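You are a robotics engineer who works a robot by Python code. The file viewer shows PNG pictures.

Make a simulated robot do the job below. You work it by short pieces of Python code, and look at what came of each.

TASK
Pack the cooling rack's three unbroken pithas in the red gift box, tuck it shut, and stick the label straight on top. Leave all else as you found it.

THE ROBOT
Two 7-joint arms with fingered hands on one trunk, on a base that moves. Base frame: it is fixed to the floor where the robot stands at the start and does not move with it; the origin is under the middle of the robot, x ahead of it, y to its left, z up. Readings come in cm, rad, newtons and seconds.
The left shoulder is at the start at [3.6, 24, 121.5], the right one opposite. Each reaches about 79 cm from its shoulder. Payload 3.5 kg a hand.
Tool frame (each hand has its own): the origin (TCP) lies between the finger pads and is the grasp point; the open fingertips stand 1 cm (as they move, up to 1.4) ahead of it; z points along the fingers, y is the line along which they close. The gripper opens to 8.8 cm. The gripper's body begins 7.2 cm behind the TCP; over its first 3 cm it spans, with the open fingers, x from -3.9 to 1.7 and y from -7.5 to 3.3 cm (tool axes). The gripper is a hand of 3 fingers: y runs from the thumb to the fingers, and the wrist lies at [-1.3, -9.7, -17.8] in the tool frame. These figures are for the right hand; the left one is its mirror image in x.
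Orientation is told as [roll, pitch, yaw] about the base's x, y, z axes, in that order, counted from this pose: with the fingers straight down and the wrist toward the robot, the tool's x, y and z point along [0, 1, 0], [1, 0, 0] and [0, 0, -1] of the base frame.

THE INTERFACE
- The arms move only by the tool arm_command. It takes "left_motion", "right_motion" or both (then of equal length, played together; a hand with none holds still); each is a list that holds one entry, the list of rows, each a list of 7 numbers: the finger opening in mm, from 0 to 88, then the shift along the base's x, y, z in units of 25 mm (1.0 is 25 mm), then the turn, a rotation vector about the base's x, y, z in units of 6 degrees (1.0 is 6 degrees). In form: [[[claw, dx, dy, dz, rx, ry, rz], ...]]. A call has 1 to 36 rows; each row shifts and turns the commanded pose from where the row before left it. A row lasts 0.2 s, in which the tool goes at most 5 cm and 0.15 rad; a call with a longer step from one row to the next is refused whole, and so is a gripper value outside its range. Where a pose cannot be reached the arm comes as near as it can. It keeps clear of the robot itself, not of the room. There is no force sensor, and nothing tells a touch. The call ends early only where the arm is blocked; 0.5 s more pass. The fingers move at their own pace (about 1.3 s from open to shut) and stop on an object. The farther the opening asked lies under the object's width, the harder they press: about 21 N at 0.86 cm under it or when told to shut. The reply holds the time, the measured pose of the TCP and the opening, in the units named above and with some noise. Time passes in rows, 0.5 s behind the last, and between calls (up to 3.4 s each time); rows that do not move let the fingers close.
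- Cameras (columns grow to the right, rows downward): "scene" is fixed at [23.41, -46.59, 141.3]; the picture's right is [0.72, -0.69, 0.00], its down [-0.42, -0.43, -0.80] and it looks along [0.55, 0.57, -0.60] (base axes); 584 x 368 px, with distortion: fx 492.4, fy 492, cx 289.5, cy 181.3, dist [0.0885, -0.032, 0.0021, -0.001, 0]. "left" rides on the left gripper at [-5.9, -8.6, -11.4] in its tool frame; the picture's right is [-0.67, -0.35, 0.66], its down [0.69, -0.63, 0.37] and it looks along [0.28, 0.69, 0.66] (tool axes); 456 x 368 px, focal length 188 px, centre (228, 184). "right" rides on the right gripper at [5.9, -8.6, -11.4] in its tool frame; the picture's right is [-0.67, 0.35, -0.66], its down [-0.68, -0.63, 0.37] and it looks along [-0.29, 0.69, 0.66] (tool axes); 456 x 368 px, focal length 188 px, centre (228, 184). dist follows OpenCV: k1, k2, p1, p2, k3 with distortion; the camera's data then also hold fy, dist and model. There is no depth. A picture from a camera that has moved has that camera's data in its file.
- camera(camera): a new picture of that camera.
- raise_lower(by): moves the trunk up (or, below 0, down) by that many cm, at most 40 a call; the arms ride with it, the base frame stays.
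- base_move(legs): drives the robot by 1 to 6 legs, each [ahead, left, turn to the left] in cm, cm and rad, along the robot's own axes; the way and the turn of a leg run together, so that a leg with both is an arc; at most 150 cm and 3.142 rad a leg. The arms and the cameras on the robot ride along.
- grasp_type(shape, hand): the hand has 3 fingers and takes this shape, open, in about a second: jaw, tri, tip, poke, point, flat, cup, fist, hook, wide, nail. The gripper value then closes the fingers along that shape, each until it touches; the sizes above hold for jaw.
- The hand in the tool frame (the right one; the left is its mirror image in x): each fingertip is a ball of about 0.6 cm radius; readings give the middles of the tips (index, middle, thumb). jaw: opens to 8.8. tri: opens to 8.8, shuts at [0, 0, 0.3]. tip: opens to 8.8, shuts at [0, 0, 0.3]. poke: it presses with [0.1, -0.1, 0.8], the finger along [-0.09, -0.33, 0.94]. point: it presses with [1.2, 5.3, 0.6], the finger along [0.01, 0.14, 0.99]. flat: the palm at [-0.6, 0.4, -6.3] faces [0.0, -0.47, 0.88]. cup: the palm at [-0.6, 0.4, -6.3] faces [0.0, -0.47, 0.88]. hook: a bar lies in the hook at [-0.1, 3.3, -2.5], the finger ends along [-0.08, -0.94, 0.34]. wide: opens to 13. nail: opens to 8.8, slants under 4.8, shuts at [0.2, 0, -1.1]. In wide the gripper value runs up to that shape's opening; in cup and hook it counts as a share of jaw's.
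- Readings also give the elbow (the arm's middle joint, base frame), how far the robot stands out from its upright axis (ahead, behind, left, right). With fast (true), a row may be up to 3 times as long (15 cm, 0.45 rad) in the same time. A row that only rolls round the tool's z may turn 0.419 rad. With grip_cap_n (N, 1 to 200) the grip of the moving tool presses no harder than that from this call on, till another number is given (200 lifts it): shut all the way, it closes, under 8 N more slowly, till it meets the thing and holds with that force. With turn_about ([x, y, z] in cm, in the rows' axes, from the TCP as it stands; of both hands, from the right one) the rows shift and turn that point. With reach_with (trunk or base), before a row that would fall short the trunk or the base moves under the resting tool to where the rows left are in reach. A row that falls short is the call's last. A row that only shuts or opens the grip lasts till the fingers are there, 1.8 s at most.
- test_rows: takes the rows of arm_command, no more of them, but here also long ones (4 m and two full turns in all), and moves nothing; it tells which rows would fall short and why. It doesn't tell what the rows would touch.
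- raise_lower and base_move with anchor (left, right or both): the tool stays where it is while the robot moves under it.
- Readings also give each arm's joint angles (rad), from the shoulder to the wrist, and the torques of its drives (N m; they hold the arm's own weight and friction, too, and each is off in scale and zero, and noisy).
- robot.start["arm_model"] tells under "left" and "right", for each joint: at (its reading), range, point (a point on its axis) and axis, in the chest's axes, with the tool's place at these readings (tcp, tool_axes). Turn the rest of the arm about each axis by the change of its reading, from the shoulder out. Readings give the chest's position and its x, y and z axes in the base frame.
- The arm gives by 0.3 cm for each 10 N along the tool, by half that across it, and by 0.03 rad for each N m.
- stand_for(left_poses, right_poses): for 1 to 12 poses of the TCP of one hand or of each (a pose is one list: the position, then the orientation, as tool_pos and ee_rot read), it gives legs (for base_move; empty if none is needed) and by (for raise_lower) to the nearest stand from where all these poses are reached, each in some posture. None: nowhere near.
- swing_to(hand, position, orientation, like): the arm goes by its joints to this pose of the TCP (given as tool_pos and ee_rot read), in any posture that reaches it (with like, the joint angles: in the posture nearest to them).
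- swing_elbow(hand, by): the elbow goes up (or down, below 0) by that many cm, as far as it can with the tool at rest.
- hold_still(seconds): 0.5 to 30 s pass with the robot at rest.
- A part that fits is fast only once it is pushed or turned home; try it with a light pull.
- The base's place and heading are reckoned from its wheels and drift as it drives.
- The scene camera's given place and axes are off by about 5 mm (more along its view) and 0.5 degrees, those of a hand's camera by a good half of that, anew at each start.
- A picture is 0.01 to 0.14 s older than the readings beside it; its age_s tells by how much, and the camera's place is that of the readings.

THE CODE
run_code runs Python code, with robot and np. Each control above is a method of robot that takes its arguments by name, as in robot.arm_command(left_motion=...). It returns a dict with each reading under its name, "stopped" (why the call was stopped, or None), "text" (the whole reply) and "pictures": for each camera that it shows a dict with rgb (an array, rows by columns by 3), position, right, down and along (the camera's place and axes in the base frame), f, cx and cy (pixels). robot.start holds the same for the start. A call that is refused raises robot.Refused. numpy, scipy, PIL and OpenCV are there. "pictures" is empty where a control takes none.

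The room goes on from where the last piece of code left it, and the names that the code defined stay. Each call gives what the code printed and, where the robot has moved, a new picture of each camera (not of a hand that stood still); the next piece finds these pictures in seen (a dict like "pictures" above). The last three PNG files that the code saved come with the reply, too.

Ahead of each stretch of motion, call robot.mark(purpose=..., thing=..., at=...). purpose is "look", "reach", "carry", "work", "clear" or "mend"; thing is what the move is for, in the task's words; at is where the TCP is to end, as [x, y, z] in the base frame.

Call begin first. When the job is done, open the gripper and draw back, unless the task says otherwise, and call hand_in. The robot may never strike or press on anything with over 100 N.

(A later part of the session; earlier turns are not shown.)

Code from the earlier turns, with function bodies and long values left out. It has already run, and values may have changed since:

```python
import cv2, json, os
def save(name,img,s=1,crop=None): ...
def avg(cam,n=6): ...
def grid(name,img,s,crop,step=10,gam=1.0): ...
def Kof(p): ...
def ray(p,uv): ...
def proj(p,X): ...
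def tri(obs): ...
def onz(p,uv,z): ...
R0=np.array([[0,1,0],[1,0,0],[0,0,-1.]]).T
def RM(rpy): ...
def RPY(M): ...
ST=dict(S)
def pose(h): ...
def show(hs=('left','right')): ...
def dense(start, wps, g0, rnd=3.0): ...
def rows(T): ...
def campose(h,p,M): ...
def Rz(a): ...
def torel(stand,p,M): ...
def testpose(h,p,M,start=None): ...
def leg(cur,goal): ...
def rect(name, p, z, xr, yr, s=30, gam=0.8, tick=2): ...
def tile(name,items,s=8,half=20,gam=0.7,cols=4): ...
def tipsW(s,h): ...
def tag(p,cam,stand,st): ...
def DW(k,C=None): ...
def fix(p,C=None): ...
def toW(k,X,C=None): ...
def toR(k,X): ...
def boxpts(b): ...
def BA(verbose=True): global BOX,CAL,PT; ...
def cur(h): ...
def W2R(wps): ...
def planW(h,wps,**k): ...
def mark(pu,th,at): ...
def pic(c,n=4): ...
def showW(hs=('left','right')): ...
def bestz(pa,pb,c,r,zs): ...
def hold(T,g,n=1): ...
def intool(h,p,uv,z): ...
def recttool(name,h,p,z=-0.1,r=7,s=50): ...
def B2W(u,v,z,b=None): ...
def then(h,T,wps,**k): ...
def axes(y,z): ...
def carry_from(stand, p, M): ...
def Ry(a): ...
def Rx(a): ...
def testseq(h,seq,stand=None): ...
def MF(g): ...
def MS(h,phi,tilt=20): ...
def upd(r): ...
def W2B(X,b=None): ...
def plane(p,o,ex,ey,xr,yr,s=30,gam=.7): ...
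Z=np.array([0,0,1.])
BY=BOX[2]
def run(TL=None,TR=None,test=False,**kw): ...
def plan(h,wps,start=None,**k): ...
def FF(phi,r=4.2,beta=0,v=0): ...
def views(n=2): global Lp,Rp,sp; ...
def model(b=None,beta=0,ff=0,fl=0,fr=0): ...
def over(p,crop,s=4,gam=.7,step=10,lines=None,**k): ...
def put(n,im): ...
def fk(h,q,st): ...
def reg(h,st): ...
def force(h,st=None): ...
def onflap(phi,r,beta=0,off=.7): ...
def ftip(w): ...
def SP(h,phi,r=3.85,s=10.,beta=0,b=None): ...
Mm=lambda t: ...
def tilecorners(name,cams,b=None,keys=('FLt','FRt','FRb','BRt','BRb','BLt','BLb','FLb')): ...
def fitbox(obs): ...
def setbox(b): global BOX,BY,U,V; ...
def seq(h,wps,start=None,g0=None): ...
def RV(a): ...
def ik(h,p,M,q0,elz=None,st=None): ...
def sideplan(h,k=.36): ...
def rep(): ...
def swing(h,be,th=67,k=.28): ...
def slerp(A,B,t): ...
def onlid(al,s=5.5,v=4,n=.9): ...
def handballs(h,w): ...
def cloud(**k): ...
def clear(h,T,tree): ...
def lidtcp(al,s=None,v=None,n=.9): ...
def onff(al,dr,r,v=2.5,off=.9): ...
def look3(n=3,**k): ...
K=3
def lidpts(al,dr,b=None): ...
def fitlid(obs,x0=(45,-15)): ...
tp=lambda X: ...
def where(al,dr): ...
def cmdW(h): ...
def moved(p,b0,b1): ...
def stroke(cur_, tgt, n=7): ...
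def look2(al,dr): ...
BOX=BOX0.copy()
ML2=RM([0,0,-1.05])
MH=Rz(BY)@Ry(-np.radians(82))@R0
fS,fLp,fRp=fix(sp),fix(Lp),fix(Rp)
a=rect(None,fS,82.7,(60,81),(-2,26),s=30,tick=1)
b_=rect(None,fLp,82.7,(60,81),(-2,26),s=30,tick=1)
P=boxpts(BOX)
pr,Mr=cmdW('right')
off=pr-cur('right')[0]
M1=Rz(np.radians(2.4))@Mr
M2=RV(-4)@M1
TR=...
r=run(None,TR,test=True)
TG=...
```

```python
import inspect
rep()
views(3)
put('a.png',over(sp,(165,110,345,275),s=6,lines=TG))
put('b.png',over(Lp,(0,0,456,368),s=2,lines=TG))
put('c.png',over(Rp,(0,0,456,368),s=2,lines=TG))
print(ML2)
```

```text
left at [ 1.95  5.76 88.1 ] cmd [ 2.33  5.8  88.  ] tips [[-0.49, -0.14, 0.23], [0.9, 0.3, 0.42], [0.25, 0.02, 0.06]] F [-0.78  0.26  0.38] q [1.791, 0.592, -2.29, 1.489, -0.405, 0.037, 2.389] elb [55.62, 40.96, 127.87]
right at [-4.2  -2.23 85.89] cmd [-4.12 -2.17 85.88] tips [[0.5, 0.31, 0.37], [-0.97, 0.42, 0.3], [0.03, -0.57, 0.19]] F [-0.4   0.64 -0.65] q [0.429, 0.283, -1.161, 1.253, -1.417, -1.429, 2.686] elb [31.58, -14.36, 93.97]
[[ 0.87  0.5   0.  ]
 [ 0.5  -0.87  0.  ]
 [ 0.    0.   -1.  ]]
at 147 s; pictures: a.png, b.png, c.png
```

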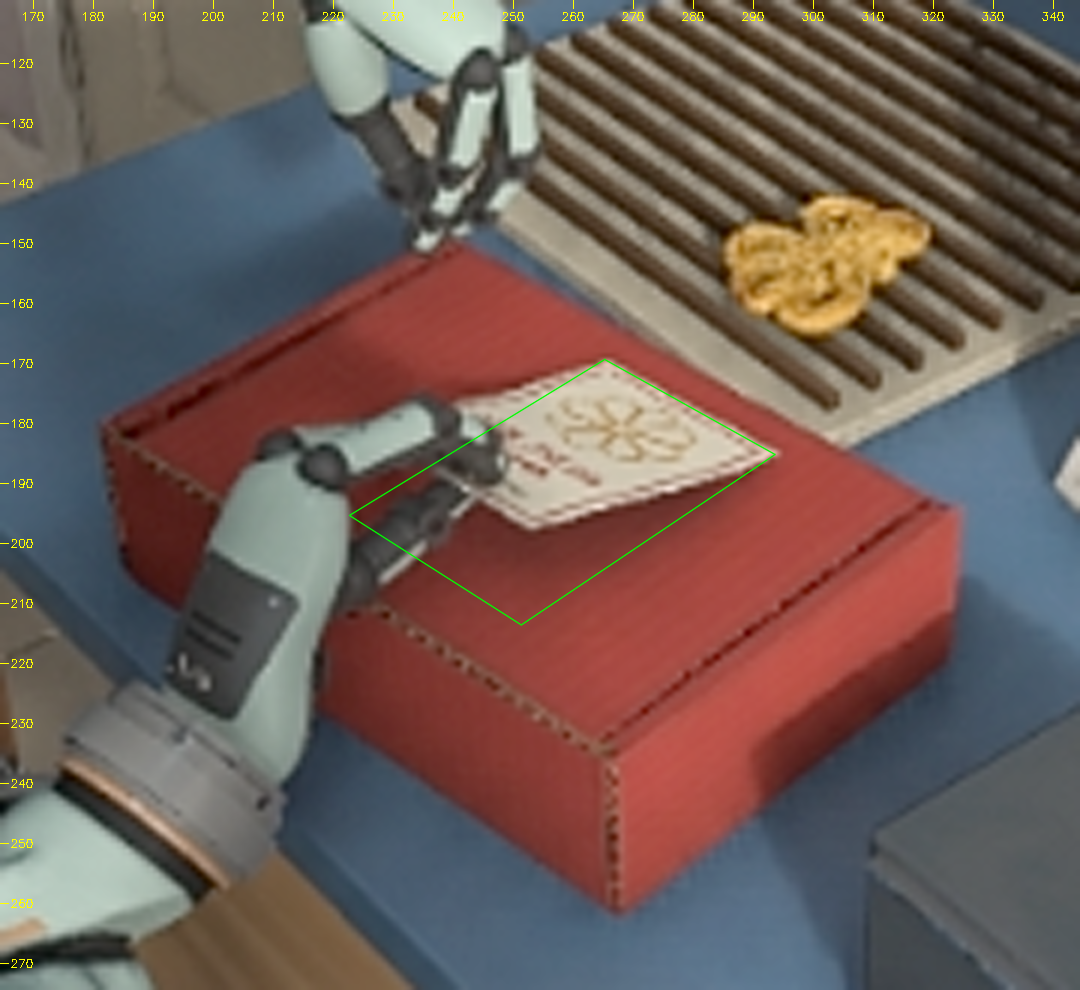

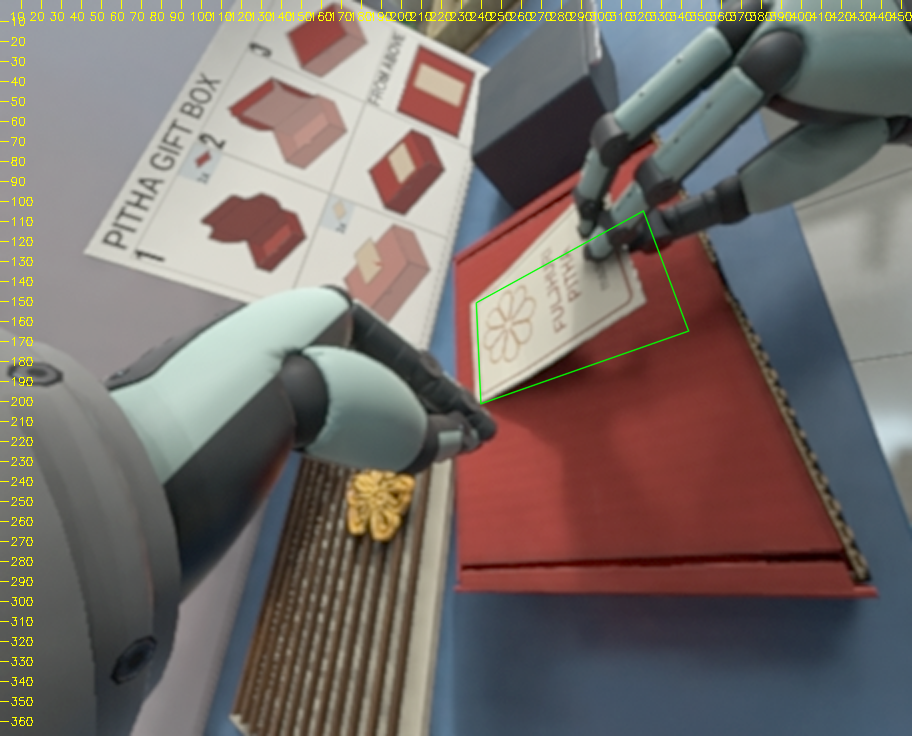

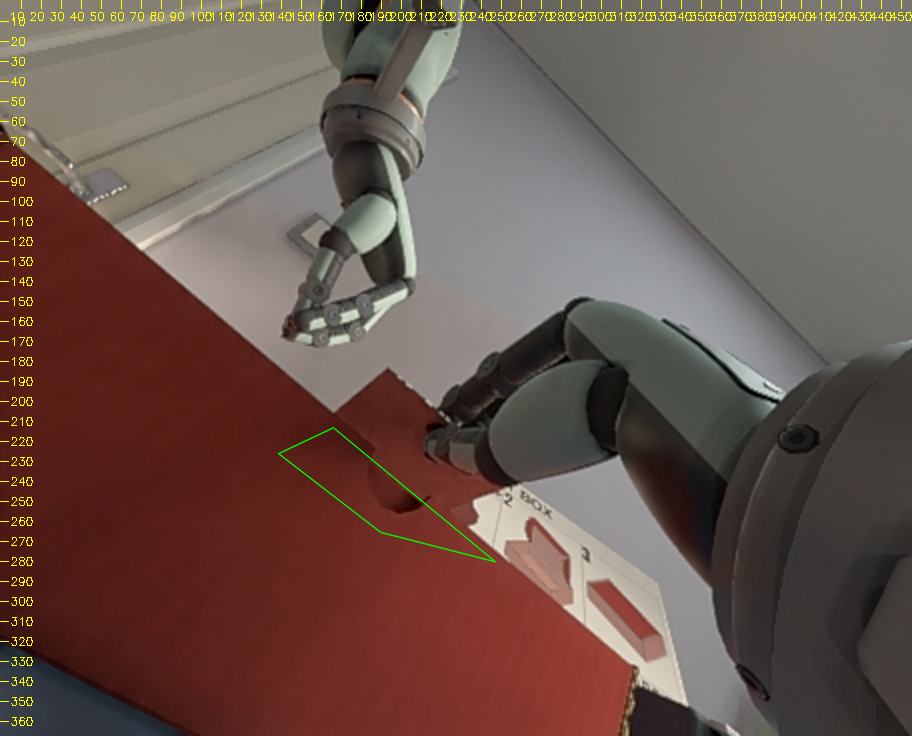

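```python
OFFL=np.array([0.37,0.05,-0.1])
def LP(u,v,z): return B2W(u+OFFL[0],v+OFFL[1],z+OFFL[2])
TL=planW('left',[(LP(3.9,-1.0,86.6),ML2,0),(LP(4.1,-2.0,85.4),ML2,0),(LP(4.1,-2.0,84.3),ML2,0)],v=2.2)
TL=then('left',TL,[(LP(4.1,-2.0,83.7),ML2,0),(LP(4.1,-2.0,83.4),ML2,0)],v=0.45)
print(len(TL)); 
try:
    print([np.round(W2B(t[0]),2) for t in TL])
except Exception as e: print(e,TL[0])
r=run(TL,None,test=True); print(r['text'])
```

```text
11
[array([ 1.68,  5.31, 88.  ]), array([ 1.96,  4.33, 87.78]), array([ 2.52,  2.36, 87.35]), array([ 3.07,  0.4 , 86.89]), array([ 3.59, -1.5 , 86.23]), array([ 3.8 , -2.44, 84.93]), array([ 3.8 , -2.45, 84.2 ]), array([ 3.8 , -2.45, 84.03]), array([ 3.8 , -2.45, 83.69]), array([ 3.8 , -2.45, 83.42]), array([ 3.8 , -2.45, 83.3 ])]
every row is in reach
left fingertips at the last pose, as now bent (base frame): [[74.0, 9.7, 83.1], [75.4, 9.9, 82.9], [74.7, 9.9, 83.2]]
every row is in reach
left fingertips at the last pose, as now bent (base frame): [[74.0, 9.7, 83.1], [75.4, 9.9, 82.9], [74.7, 9.9, 83.2]]
at 147 s; pictures: scene
```

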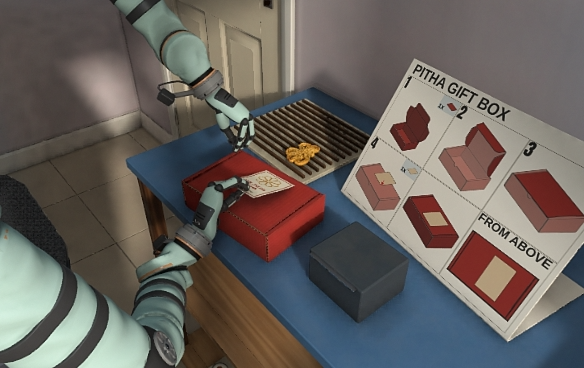

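```python
mark('work','label',B2W(4.1,-2.0,83.4))
r=run(TL,None); print(r['stopped']); rep()
views(3)
put('a.png',over(sp,(165,110,345,275),s=6,lines=TG))
put('b.png',over(Lp,(150,60,456,330),s=3,lines=TG))
put('c.png',over(Rp,(80,100,350,330),s=3,lines=TG))
```

```text
None
left at [ 4.41 -1.99 83.56] cmd [ 4.47 -1.95 83.3 ] tips [[-0.48, -0.1, 0.18], [0.87, 0.29, 0.26], [0.23, 0.01, 0.1]] F [-1.28  1.25 -8.68] q [1.653, 0.3, -2.25, 1.068, -0.37, 0.166, 2.36] elb [55.6, 33.9, 120.92]
right at [-4.15 -2.26 85.89] cmd [-4.12 -2.17 85.88] tips [[0.57, 0.32, 0.28], [-0.92, 0.3, 0.37], [0.0, -0.55, 0.24]] F [-2.21  0.21  0.21] q [0.431, 0.281, -1.161, 1.25, -1.417, -1.429, 2.688] elb [31.27, -14.24, 94.18]
at 150 s; pictures: scene, left, a.png, b.png, c.png
```

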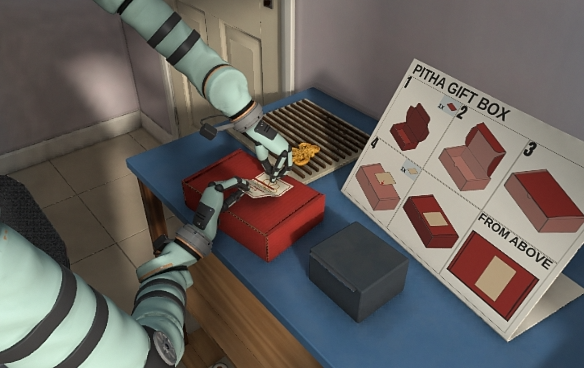

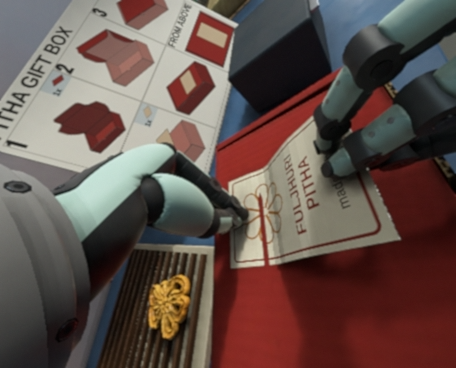

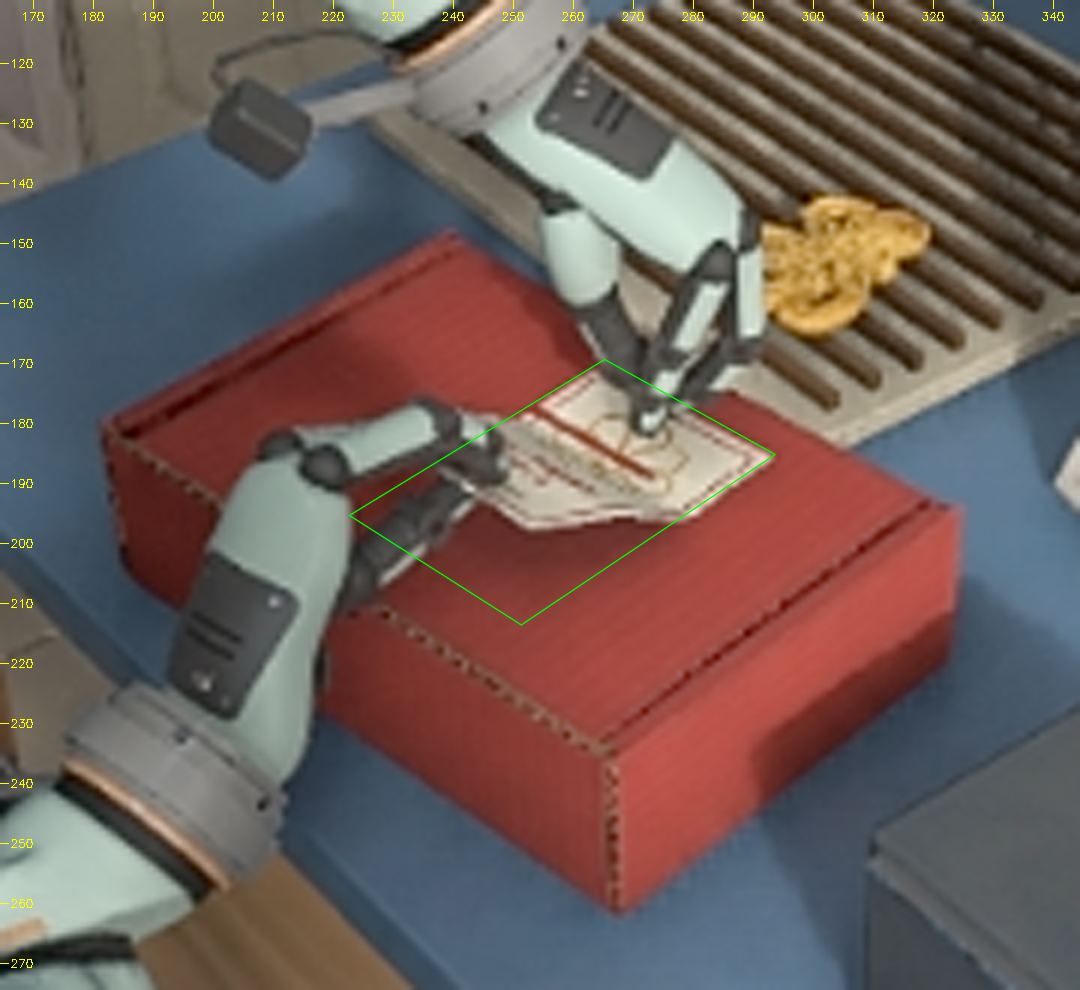

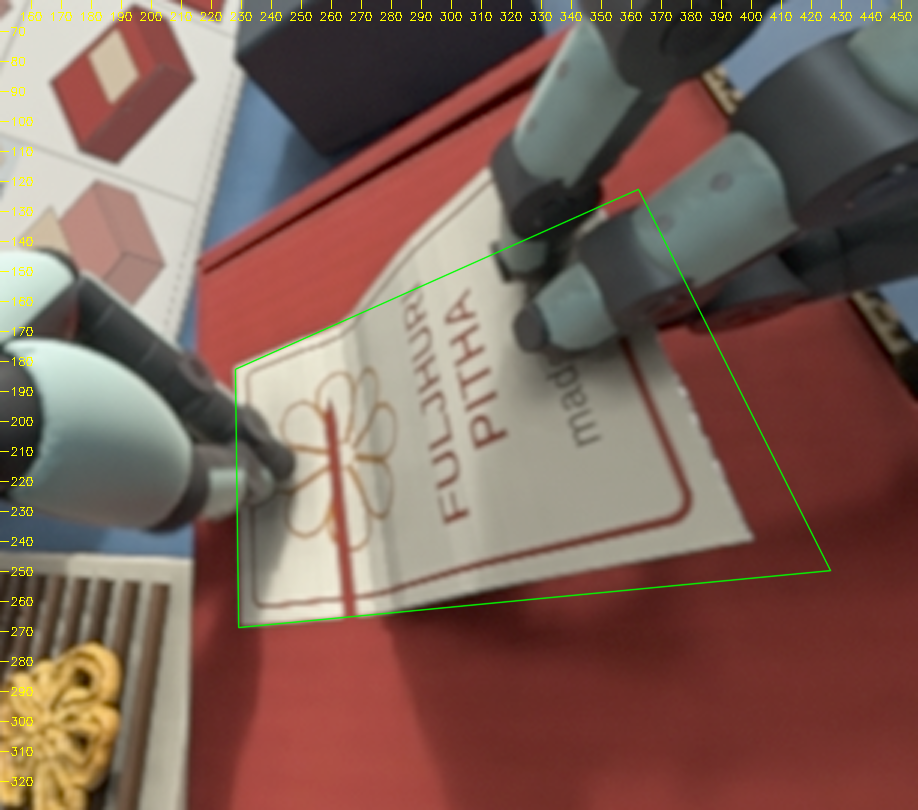

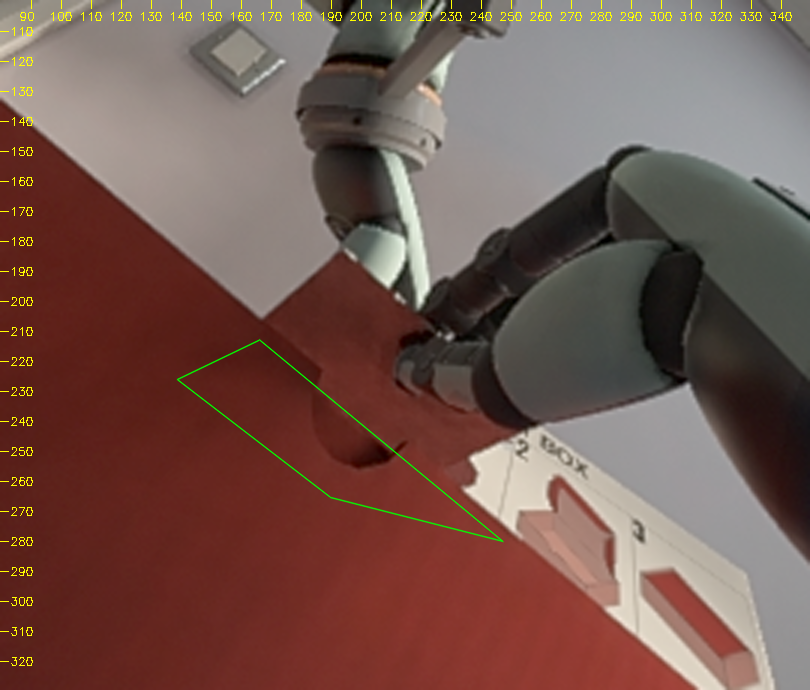

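```python
pR,MR=cmdW('right')
print(np.round(W2B(pR),2)); print(MR)
def wristinfo(T,h='right'):
    sg=1 if h=='right' else -1
    for t in T:
        p,M=t[0],t[1]
        w=p+M@np.array([-1.3*sg,-9.7,-17.8]); c=p+M@np.array([5.9*sg,-8.6,-11.4])
        print(np.round(p,1),'wrist',np.round(w,1),round(float(np.hypot(w[0]-18.44,w[1]-16.02)),1),'cam',np.round(c,1),t[2])
TR=seq('right',[(B2W(-4.2,-2.17,86.1),MR,7),(B2W(-4.5,-2.17,86.35),MR,12),(B2W(-5.3,-2.17,86.4),MR,12),(B2W(-6.4,-2.3,86.4),MR,12),(B2W(-7.4,-2.6,86.45),MR,12),(B2W(-8.0,-3.0,86.6),MR,12)])
wristinfo(TR)
r=run(None,TR,test=True)
```

```text
[-4.12 -2.17 85.88]
[[-0.1   0.21  0.97]
 [ 1.    0.02  0.09]
 [ 0.    0.98 -0.21]]
Traceback (most recent call last):
  File "code80", line 10, in <module>
    wristinfo(TR)
    ~~~~~~~~~^^^^
  File "code80", line 7, in wristinfo
    w=p+M@np.array([-1.3*sg,-9.7,-17.8]); c=p+M@np.array([5.9*sg,-8.6,-11.4])
        ~^~~~~~~~~~~~~~~~~~~~~~~~~~~~~~~
ValueError: matmul: Input operand 0 does not have enough dimensions (has 0, gufunc core with signature (n?,k),(k,m?)->(n?,m?) requires 1)
at 150 s; pictures: none, as the robot has not moved
```

```python
print(TR[0])
def wristinfo(T,h='right'):
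    sg=1 if h=='right' else -1
    for t in T:
        p=t[0]; M=[x for x in t if np.ndim(x)==2]
        M=M[0] if M else [x for x in t if hasattr(x,'as_matrix')][0].as_matrix()
        w=p+M@np.array([-1.3*sg,-9.7,-17.8]); c=p+M@np.array([5.9*sg,-8.6,-11.4])
        print(np.round(p,1),'wrist',np.round(w,1),round(float(np.hypot(w[0]-18.44,w[1]-16.02)),1),'cam',np.round(c,1))
wristinfo(TR)
r=run(None,TR,test=True)
```

```text
(array([66.12,  9.13, 85.88]), Rotation.from_matrix(array([[-0.09,  0.21,  0.97],
                            [ 1.  ,  0.02,  0.09],
                            [ 0.  ,  0.98, -0.21]])), 0)
[66.1  9.1 85.9] wrist [46.9  6.  80.1] 30.2 cam [52.7 13.8 79.9]
[66.   9.1 86.1] wrist [46.8  6.  80.3] 30.1 cam [52.6 13.8 80.1]
[65.7  9.1 86.4] wrist [46.5  6.  80.6] 29.8 cam [52.3 13.8 80.3]
[64.9  9.1 86.4] wrist [45.7  6.  80.6] 29.1 cam [51.5 13.8 80.4]
[63.8  8.9 86.4] wrist [44.6  5.8 80.6] 28.1 cam [50.4 13.6 80.4]
[62.9  8.5 86.4] wrist [43.6  5.4 80.7] 27.3 cam [49.4 13.2 80.4]
[62.3  8.1 86.6] wrist [43.1  5.  80.8] 27.0 cam [48.9 12.8 80.6]
every row is in reach
right fingertips at the last pose, as now bent (base frame): [[62.4, 8.6, 86.9], [62.6, 7.2, 86.9], [62.2, 8.1, 86.0]]
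at 150 s; pictures: scene
```

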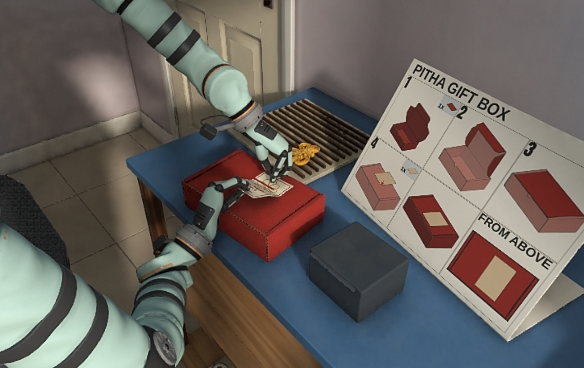

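```python
mark('clear','label',B2W(-8.0,-3.0,86.6))
r=run(None,TR); print(r['stopped']); rep()
views(3)
put('a.png',over(sp,(165,110,345,275),s=6,lines=TG))
put('b.png',over(Lp,(150,60,456,330),s=3,lines=TG))
put('c.png',over(Rp,(80,100,350,330),s=3,lines=TG))
```

```text
None
left at [ 4.12 -1.93 83.4 ] cmd [ 4.47 -1.95 83.3 ] tips [[-0.48, -0.1, 0.18], [0.87, 0.23, 0.32], [0.08, 0.05, 0.11]] F [-0.1   1.78 -6.83] q [1.649, 0.3, -2.248, 1.065, -0.372, 0.171, 2.358] elb [55.53, 33.89, 121.05]
right at [-8.04 -3.1  86.53] cmd [-8.  -3.  86.6] tips [[0.55, 1.2, 0.34], [-0.84, 1.23, 0.28], [-0.09, -1.44, 0.2]] F [-0.27  0.63 -0.73] q [0.363, 0.368, -1.199, 1.421, -1.398, -1.466, 2.625] elb [28.99, -16.8, 93.73]
at 153 s; pictures: scene, right, a.png, b.png, c.png
```

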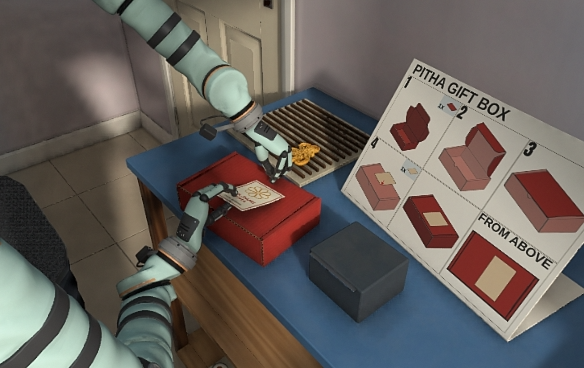

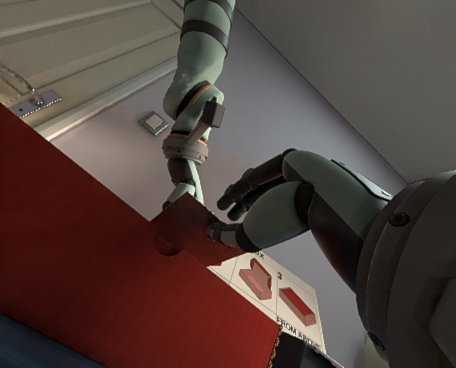

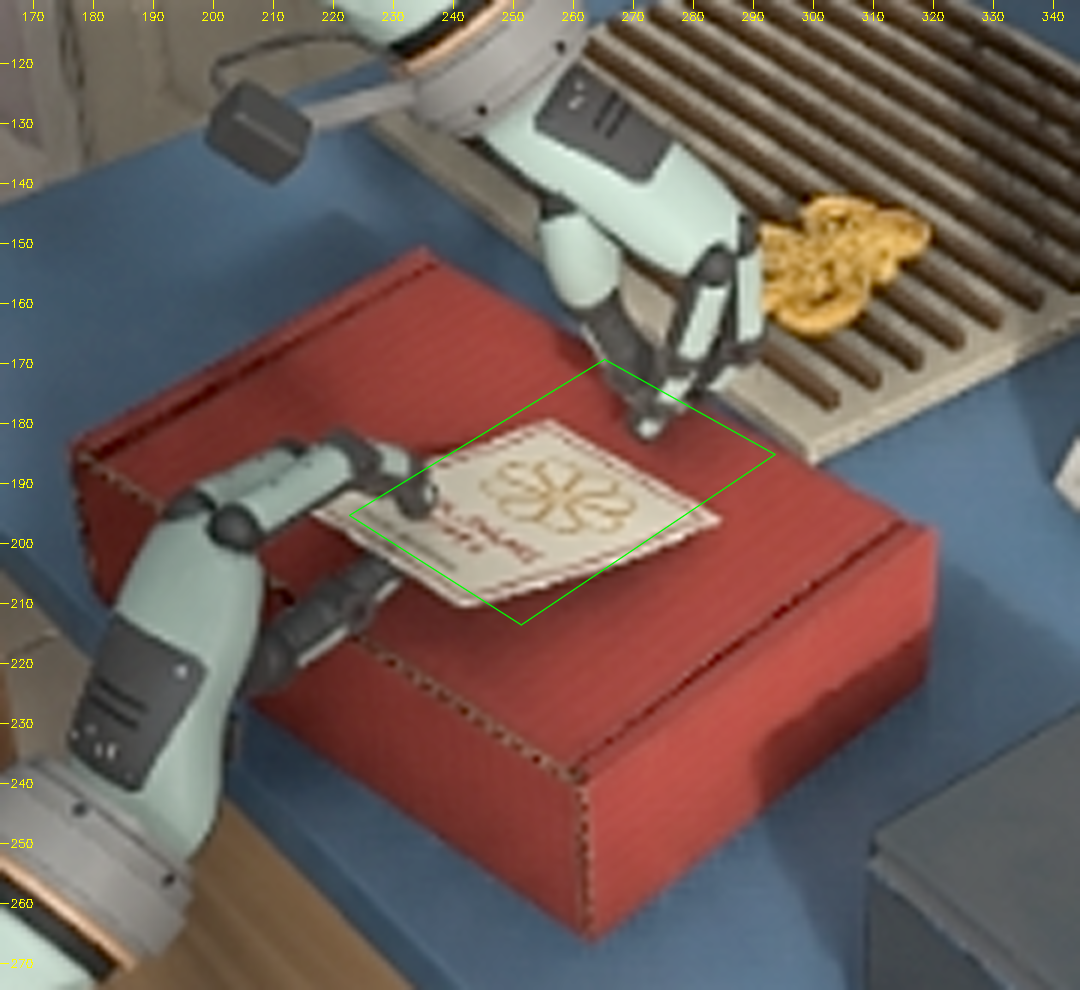

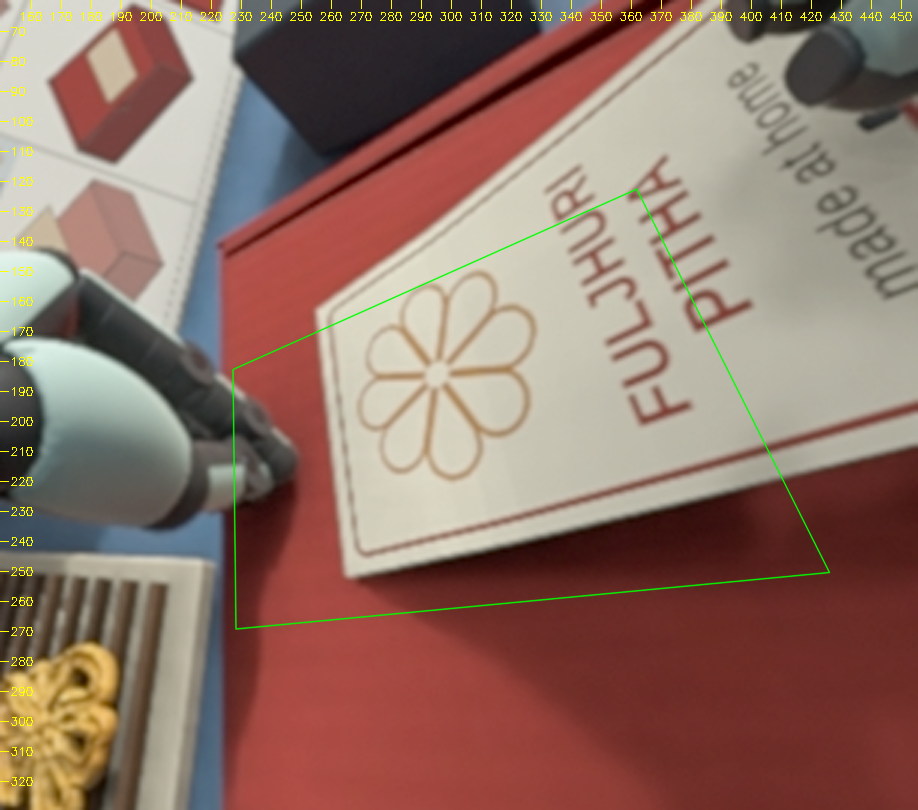

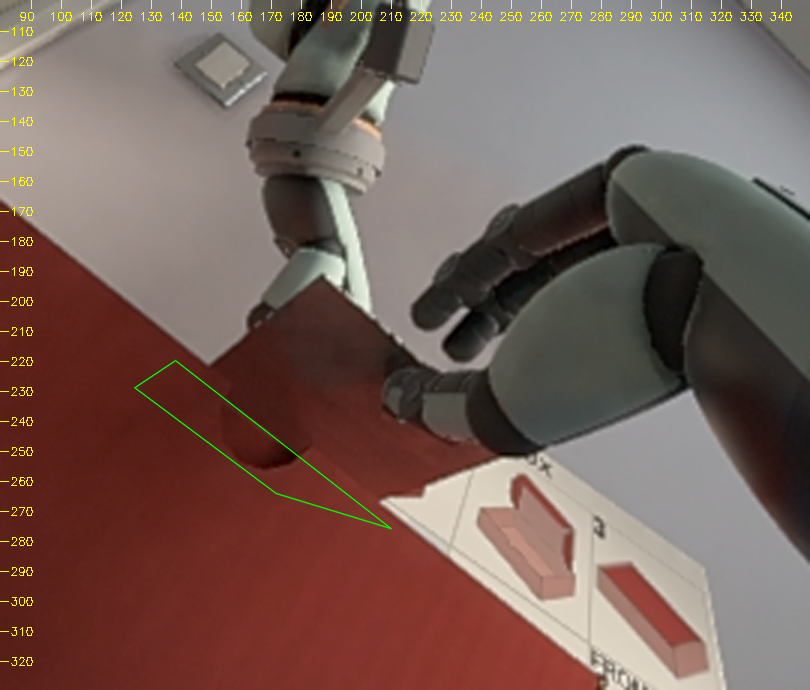

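```python
print(r['text'])
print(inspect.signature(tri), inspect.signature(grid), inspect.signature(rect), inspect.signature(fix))
views(6)
grid('a.png',Rp['rgb'],7,(140,170,280,290))
grid('b.png',Lp['rgb'],3,(156,0,456,330))
grid('c.png',sp['rgb'],6,(165,130,335,275))
print(TG, BOX)
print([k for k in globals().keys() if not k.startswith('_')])
```

```text
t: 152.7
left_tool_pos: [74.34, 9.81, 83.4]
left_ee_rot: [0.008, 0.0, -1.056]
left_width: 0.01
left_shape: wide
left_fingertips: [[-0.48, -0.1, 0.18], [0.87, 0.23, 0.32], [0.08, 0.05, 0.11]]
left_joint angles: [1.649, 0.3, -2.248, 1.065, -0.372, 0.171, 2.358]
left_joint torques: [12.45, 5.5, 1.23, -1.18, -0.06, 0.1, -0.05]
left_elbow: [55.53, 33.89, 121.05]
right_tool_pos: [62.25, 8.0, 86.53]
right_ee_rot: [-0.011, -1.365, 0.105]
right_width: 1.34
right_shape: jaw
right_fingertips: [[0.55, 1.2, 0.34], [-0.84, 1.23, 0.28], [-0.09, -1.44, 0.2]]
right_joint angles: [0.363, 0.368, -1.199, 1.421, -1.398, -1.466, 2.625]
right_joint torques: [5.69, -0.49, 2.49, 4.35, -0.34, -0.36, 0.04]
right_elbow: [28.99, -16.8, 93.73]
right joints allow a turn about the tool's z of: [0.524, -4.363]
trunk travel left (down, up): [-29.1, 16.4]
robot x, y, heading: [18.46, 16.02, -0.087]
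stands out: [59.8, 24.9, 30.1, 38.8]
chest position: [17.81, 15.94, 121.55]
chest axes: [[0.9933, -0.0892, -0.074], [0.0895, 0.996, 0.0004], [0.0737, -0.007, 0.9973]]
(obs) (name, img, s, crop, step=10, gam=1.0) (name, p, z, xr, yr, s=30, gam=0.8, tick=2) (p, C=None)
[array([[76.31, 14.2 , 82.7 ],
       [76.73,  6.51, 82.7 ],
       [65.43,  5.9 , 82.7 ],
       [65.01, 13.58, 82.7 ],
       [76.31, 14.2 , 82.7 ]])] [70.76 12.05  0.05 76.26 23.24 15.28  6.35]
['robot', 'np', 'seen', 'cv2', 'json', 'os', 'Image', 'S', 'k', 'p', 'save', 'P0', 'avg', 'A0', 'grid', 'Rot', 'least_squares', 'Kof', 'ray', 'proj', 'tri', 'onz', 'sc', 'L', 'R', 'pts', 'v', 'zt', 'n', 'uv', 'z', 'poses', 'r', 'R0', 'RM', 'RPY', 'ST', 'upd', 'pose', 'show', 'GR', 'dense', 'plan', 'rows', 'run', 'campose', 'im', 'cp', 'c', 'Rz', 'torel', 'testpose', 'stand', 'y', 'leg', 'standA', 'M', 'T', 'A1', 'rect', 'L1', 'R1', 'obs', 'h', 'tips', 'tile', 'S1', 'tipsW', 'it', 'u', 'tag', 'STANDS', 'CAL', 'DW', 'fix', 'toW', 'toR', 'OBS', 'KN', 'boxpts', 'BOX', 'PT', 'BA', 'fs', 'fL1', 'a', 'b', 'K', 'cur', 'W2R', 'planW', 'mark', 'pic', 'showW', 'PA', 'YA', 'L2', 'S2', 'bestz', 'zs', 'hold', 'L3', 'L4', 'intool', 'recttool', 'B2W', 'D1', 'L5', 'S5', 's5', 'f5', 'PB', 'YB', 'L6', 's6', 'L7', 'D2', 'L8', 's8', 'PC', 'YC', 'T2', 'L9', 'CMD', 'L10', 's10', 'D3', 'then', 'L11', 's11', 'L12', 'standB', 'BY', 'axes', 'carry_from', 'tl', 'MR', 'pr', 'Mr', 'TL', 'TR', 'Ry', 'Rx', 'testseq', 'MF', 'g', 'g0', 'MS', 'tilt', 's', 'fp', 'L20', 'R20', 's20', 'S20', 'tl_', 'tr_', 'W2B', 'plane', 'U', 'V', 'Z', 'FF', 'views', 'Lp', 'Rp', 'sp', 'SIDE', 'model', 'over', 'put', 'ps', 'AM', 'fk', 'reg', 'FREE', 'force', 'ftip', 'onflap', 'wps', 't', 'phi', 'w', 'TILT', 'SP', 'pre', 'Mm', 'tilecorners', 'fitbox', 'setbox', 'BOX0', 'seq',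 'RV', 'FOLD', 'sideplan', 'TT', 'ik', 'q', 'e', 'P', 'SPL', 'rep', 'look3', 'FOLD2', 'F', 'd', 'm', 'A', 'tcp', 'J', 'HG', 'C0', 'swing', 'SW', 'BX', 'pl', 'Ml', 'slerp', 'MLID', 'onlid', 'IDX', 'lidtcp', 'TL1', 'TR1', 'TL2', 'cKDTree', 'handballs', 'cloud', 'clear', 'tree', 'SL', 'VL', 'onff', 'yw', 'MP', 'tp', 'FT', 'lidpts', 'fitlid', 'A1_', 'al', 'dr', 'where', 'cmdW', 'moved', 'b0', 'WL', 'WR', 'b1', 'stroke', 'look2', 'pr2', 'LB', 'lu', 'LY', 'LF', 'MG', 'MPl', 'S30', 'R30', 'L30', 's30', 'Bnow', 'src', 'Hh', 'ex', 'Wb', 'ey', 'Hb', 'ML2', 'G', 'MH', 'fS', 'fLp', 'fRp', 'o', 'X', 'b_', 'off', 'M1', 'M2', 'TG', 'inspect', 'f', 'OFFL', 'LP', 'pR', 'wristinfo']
at 153 s; pictures: a.png, b.png, c.png
```

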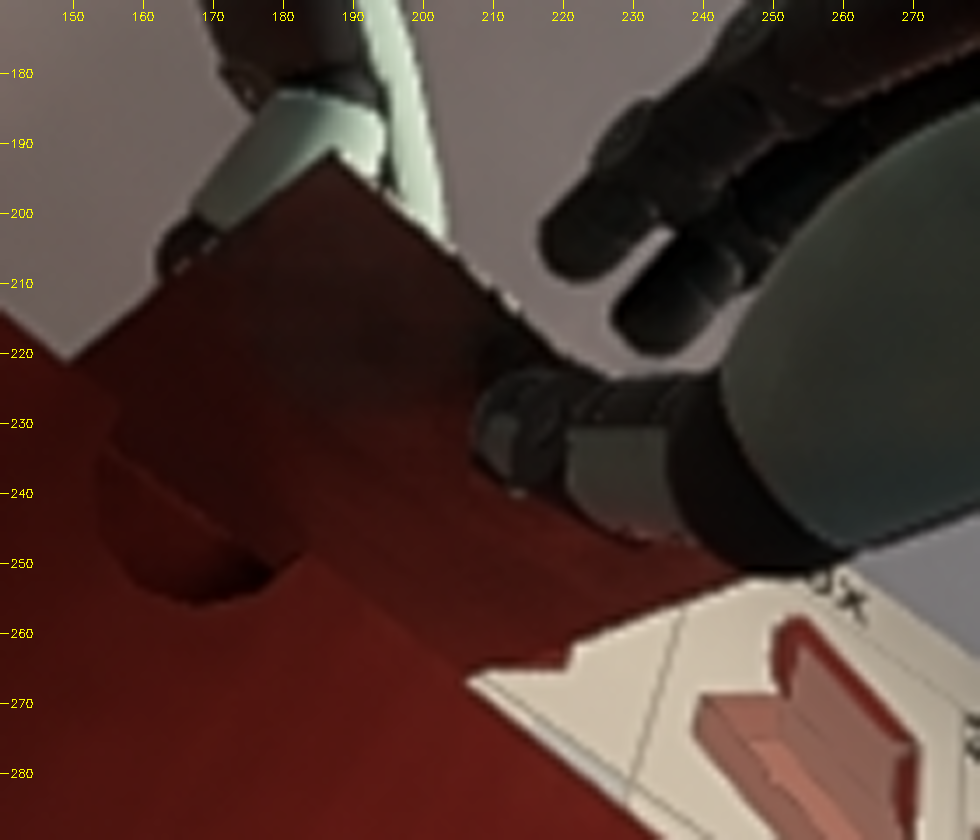

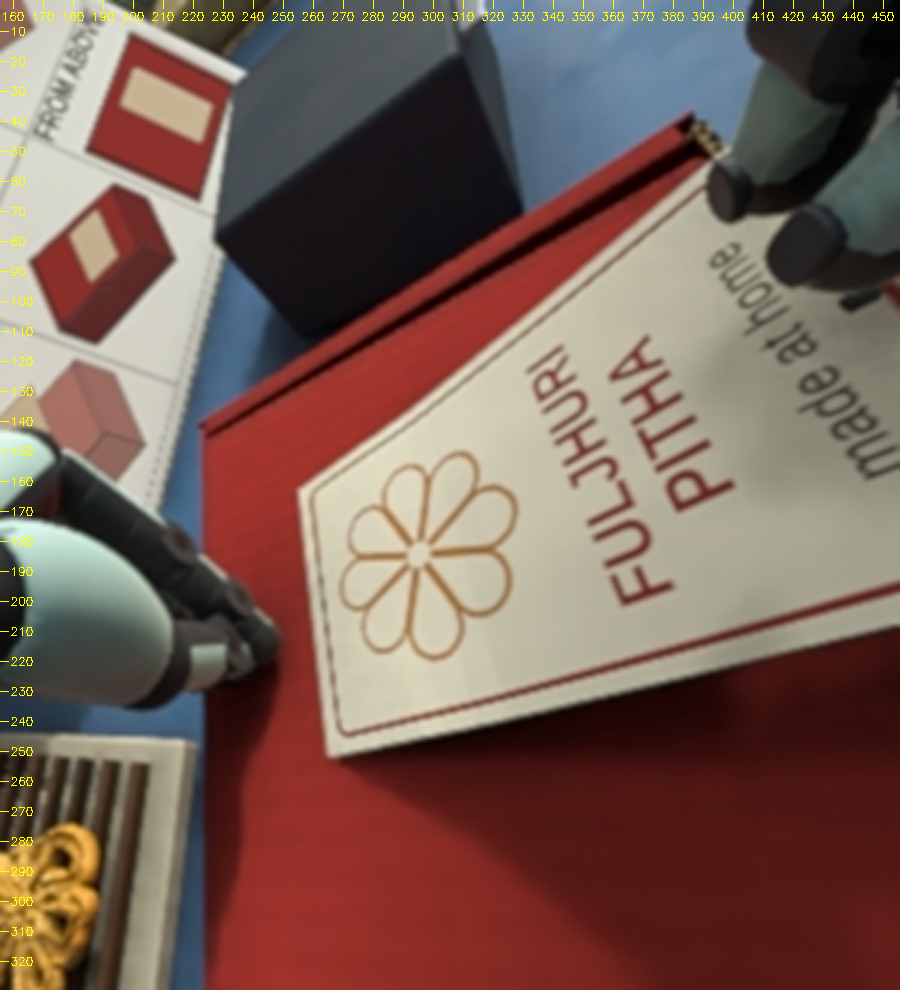

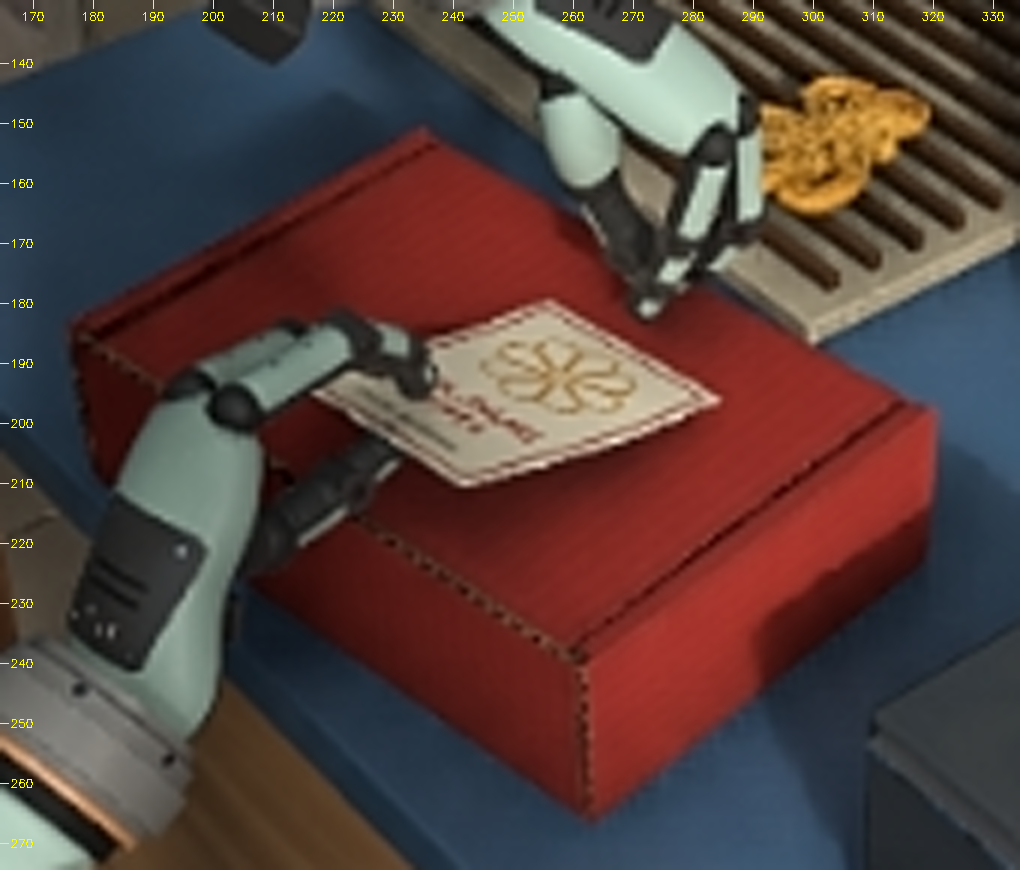

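```python
fS,fLp,fRp=fix(sp),fix(Lp),fix(Rp)
def T3(obs):
    o=tri(obs); return o
for nm,obs in [('farL',[(fS,(255.8,179.3)),(fLp,(264.5,252))]),('farR',[(fS,(284.7,196.0)),(fLp,(255,163))]),('nearL',[(fS,(216.5,194.7)),(fRp,(186.7,191))]),('nearR',[(fS,(241.7,210.8)),(fLp,(398,52))]),
               ('boxFR',[(fS,(320.8,197.8)),(fLp,(222.5,141.5))]),('boxNR',[(fS,(262.3,239.5)),(fLp,(387,37.5))])]:
    o=tri(obs); X=o[0] if isinstance(o,tuple) else o
    print(nm,np.round(W2B(X),2), o[1:] if isinstance(o,tuple) else '')
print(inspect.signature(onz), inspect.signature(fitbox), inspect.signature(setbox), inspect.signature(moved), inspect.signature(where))
for nm,uv in [('NL',(175.7,183.7)),('FL',(235,150.5)),('FR',(320.8,197.8)),('NR',(262.3,239.5))]:
    print(nm,np.round(W2B(onz(fS,uv,82.65)),2))
for nm,uv in [('NL',(181.3,180.5)),('FL',(240,148)),('FR',(325,194.3)),('NR',(267,235))]:
    print('old',nm,np.round(W2B(onz(fS,uv,82.65)),2))
p,M=cur('right'); 
for t in [[0.55, 1.2, 0.34], [-0.84, 1.23, 0.28], [-0.09, -1.44, 0.2]]: print(np.round(W2B(p+M@np.array(t)),2))
```

```text
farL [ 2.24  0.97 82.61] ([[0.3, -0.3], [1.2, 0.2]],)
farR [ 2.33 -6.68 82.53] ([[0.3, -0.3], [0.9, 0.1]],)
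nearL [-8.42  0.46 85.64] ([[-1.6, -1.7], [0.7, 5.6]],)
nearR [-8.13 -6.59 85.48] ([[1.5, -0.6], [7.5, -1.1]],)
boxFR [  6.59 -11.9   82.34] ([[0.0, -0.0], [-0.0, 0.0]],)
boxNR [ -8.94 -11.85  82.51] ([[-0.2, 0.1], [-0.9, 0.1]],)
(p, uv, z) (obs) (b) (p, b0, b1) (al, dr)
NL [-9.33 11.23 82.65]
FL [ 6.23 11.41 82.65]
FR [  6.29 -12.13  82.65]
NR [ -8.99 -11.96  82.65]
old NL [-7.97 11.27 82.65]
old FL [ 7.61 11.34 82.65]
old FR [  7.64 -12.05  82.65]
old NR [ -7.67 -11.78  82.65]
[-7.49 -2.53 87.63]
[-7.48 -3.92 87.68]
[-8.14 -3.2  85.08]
at 153 s; pictures: none, as the robot has not moved
```

```python
sh=B2W(-1.35,-0.06,0)-B2W(0,0,0)
b=BOX.copy(); b[:2]+=sh[:2]; setbox(b); TG=[TG[0]+sh]
print(BOX,BY); print([np.round(W2B(x),2) for x in TG[0]])
rep()
pl,_=cmdW('left'); pr,MR=cmdW('right'); bl=W2B(pl); br=W2B(pr); print(bl,br)
# label far-edge centre now, in the new box frame
fe=np.array([2.28+1.35,-2.85+0.06]); d=np.array([5.66,-2.0])-fe; print(d)
TR1=seq('right',[(pr,MR,0)])
r=run(None,TR1,test=True)
TL=seq('left',[(B2W(bl[0],bl[1],84.3),ML2,0),(B2W(bl[0],bl[1]+0.1,85.6),ML2,0),(B2W(bl[0]-0.3,bl[1]+0.3,86.8),ML2,0),(B2W(bl[0]-0.6,bl[1]+0.4,87.4),ML2,0)])
r=run(TL,None,test=True)
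```

```text
[69.41 11.91  0.05 76.26 23.24 15.28  6.35] 0.05440553692017766
[array([ 5.66,  1.85, 82.7 ]), array([ 5.66, -5.85, 82.7 ]), array([-5.66, -5.85, 82.7 ]), array([-5.66,  1.85, 82.7 ]), array([ 5.66,  1.85, 82.7 ])]
left at [ 5.47 -1.87 83.4 ] cmd [ 5.82 -1.89 83.3 ] tips [[-0.48, -0.1, 0.18], [0.87, 0.23, 0.32], [0.08, 0.05, 0.11]] F [-0.1   1.78 -6.83] q [1.649, 0.3, -2.248, 1.065, -0.372, 0.171, 2.358] elb [55.53, 33.89, 121.05]
right at [-6.69 -3.04 86.53] cmd [-6.65 -2.94 86.6 ] tips [[0.55, 1.2, 0.34], [-0.84, 1.23, 0.28], [-0.09, -1.44, 0.2]] F [-0.27  0.63 -0.73] q [0.363, 0.368, -1.199, 1.421, -1.398, -1.466, 2.625] elb [28.99, -16.8, 93.73]
[ 5.82 -1.89 83.3 ] [-6.65 -2.94 86.6 ]
[2.03 0.79]
every row is in reach
right fingertips at the last pose, as now bent (base frame): [[62.6, 8.7, 87.7], [62.8, 7.3, 87.7], [62.0, 8.1, 85.2]]
every row is in reach
left fingertips at the last pose, as now bent (base frame): [[73.3, 9.9, 87.1], [74.8, 10.5, 87.2], [74.0, 10.2, 87.3]]
at 153 s; pictures: scene
```

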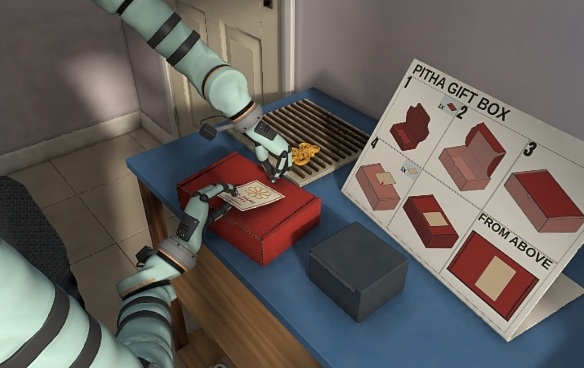

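```python
mark('mend','label',pr)
TR=seq('right',[(pr,MR,0)]*4)
print(len(TL),len(TR))
r=run(TL,TR,grip_cap_n=8); print(r['stopped'], r['right_width']); rep()
views(4)
put('a.png',over(sp,(165,110,345,275),s=6,lines=TG))
put('b.png',over(Lp,(150,30,456,330),s=3,lines=TG))
grid('c.png',Rp['rgb'],7,(140,170,280,290),gam=0.6)
```

```text
5 5
None 0.38
left at [ 5.06 -1.38 87.38] cmd [ 5.22 -1.49 87.4 ] tips [[-0.5, 0.1, 0.29], [1.02, 0.45, 0.49], [0.21, -0.13, 0.18]] F [-0.89  0.13  0.32] q [1.775, 0.36, -2.285, 1.223, -0.328, 0.134, 2.403] elb [55.73, 34.57, 125.48]
right at [-6.68 -3.02 86.48] cmd [-6.65 -2.94 86.6 ] tips [[0.45, 0.25, 0.12], [-0.94, 0.42, 0.37], [-0.13, -0.71, 0.15]] F [ 0.42  1.35 -0.69] q [0.361, 0.368, -1.199, 1.421, -1.398, -1.466, 2.623] elb [29.21, -16.86, 94.0]
at 158 s; pictures: scene, right, left, a.png, b.png, c.png
```

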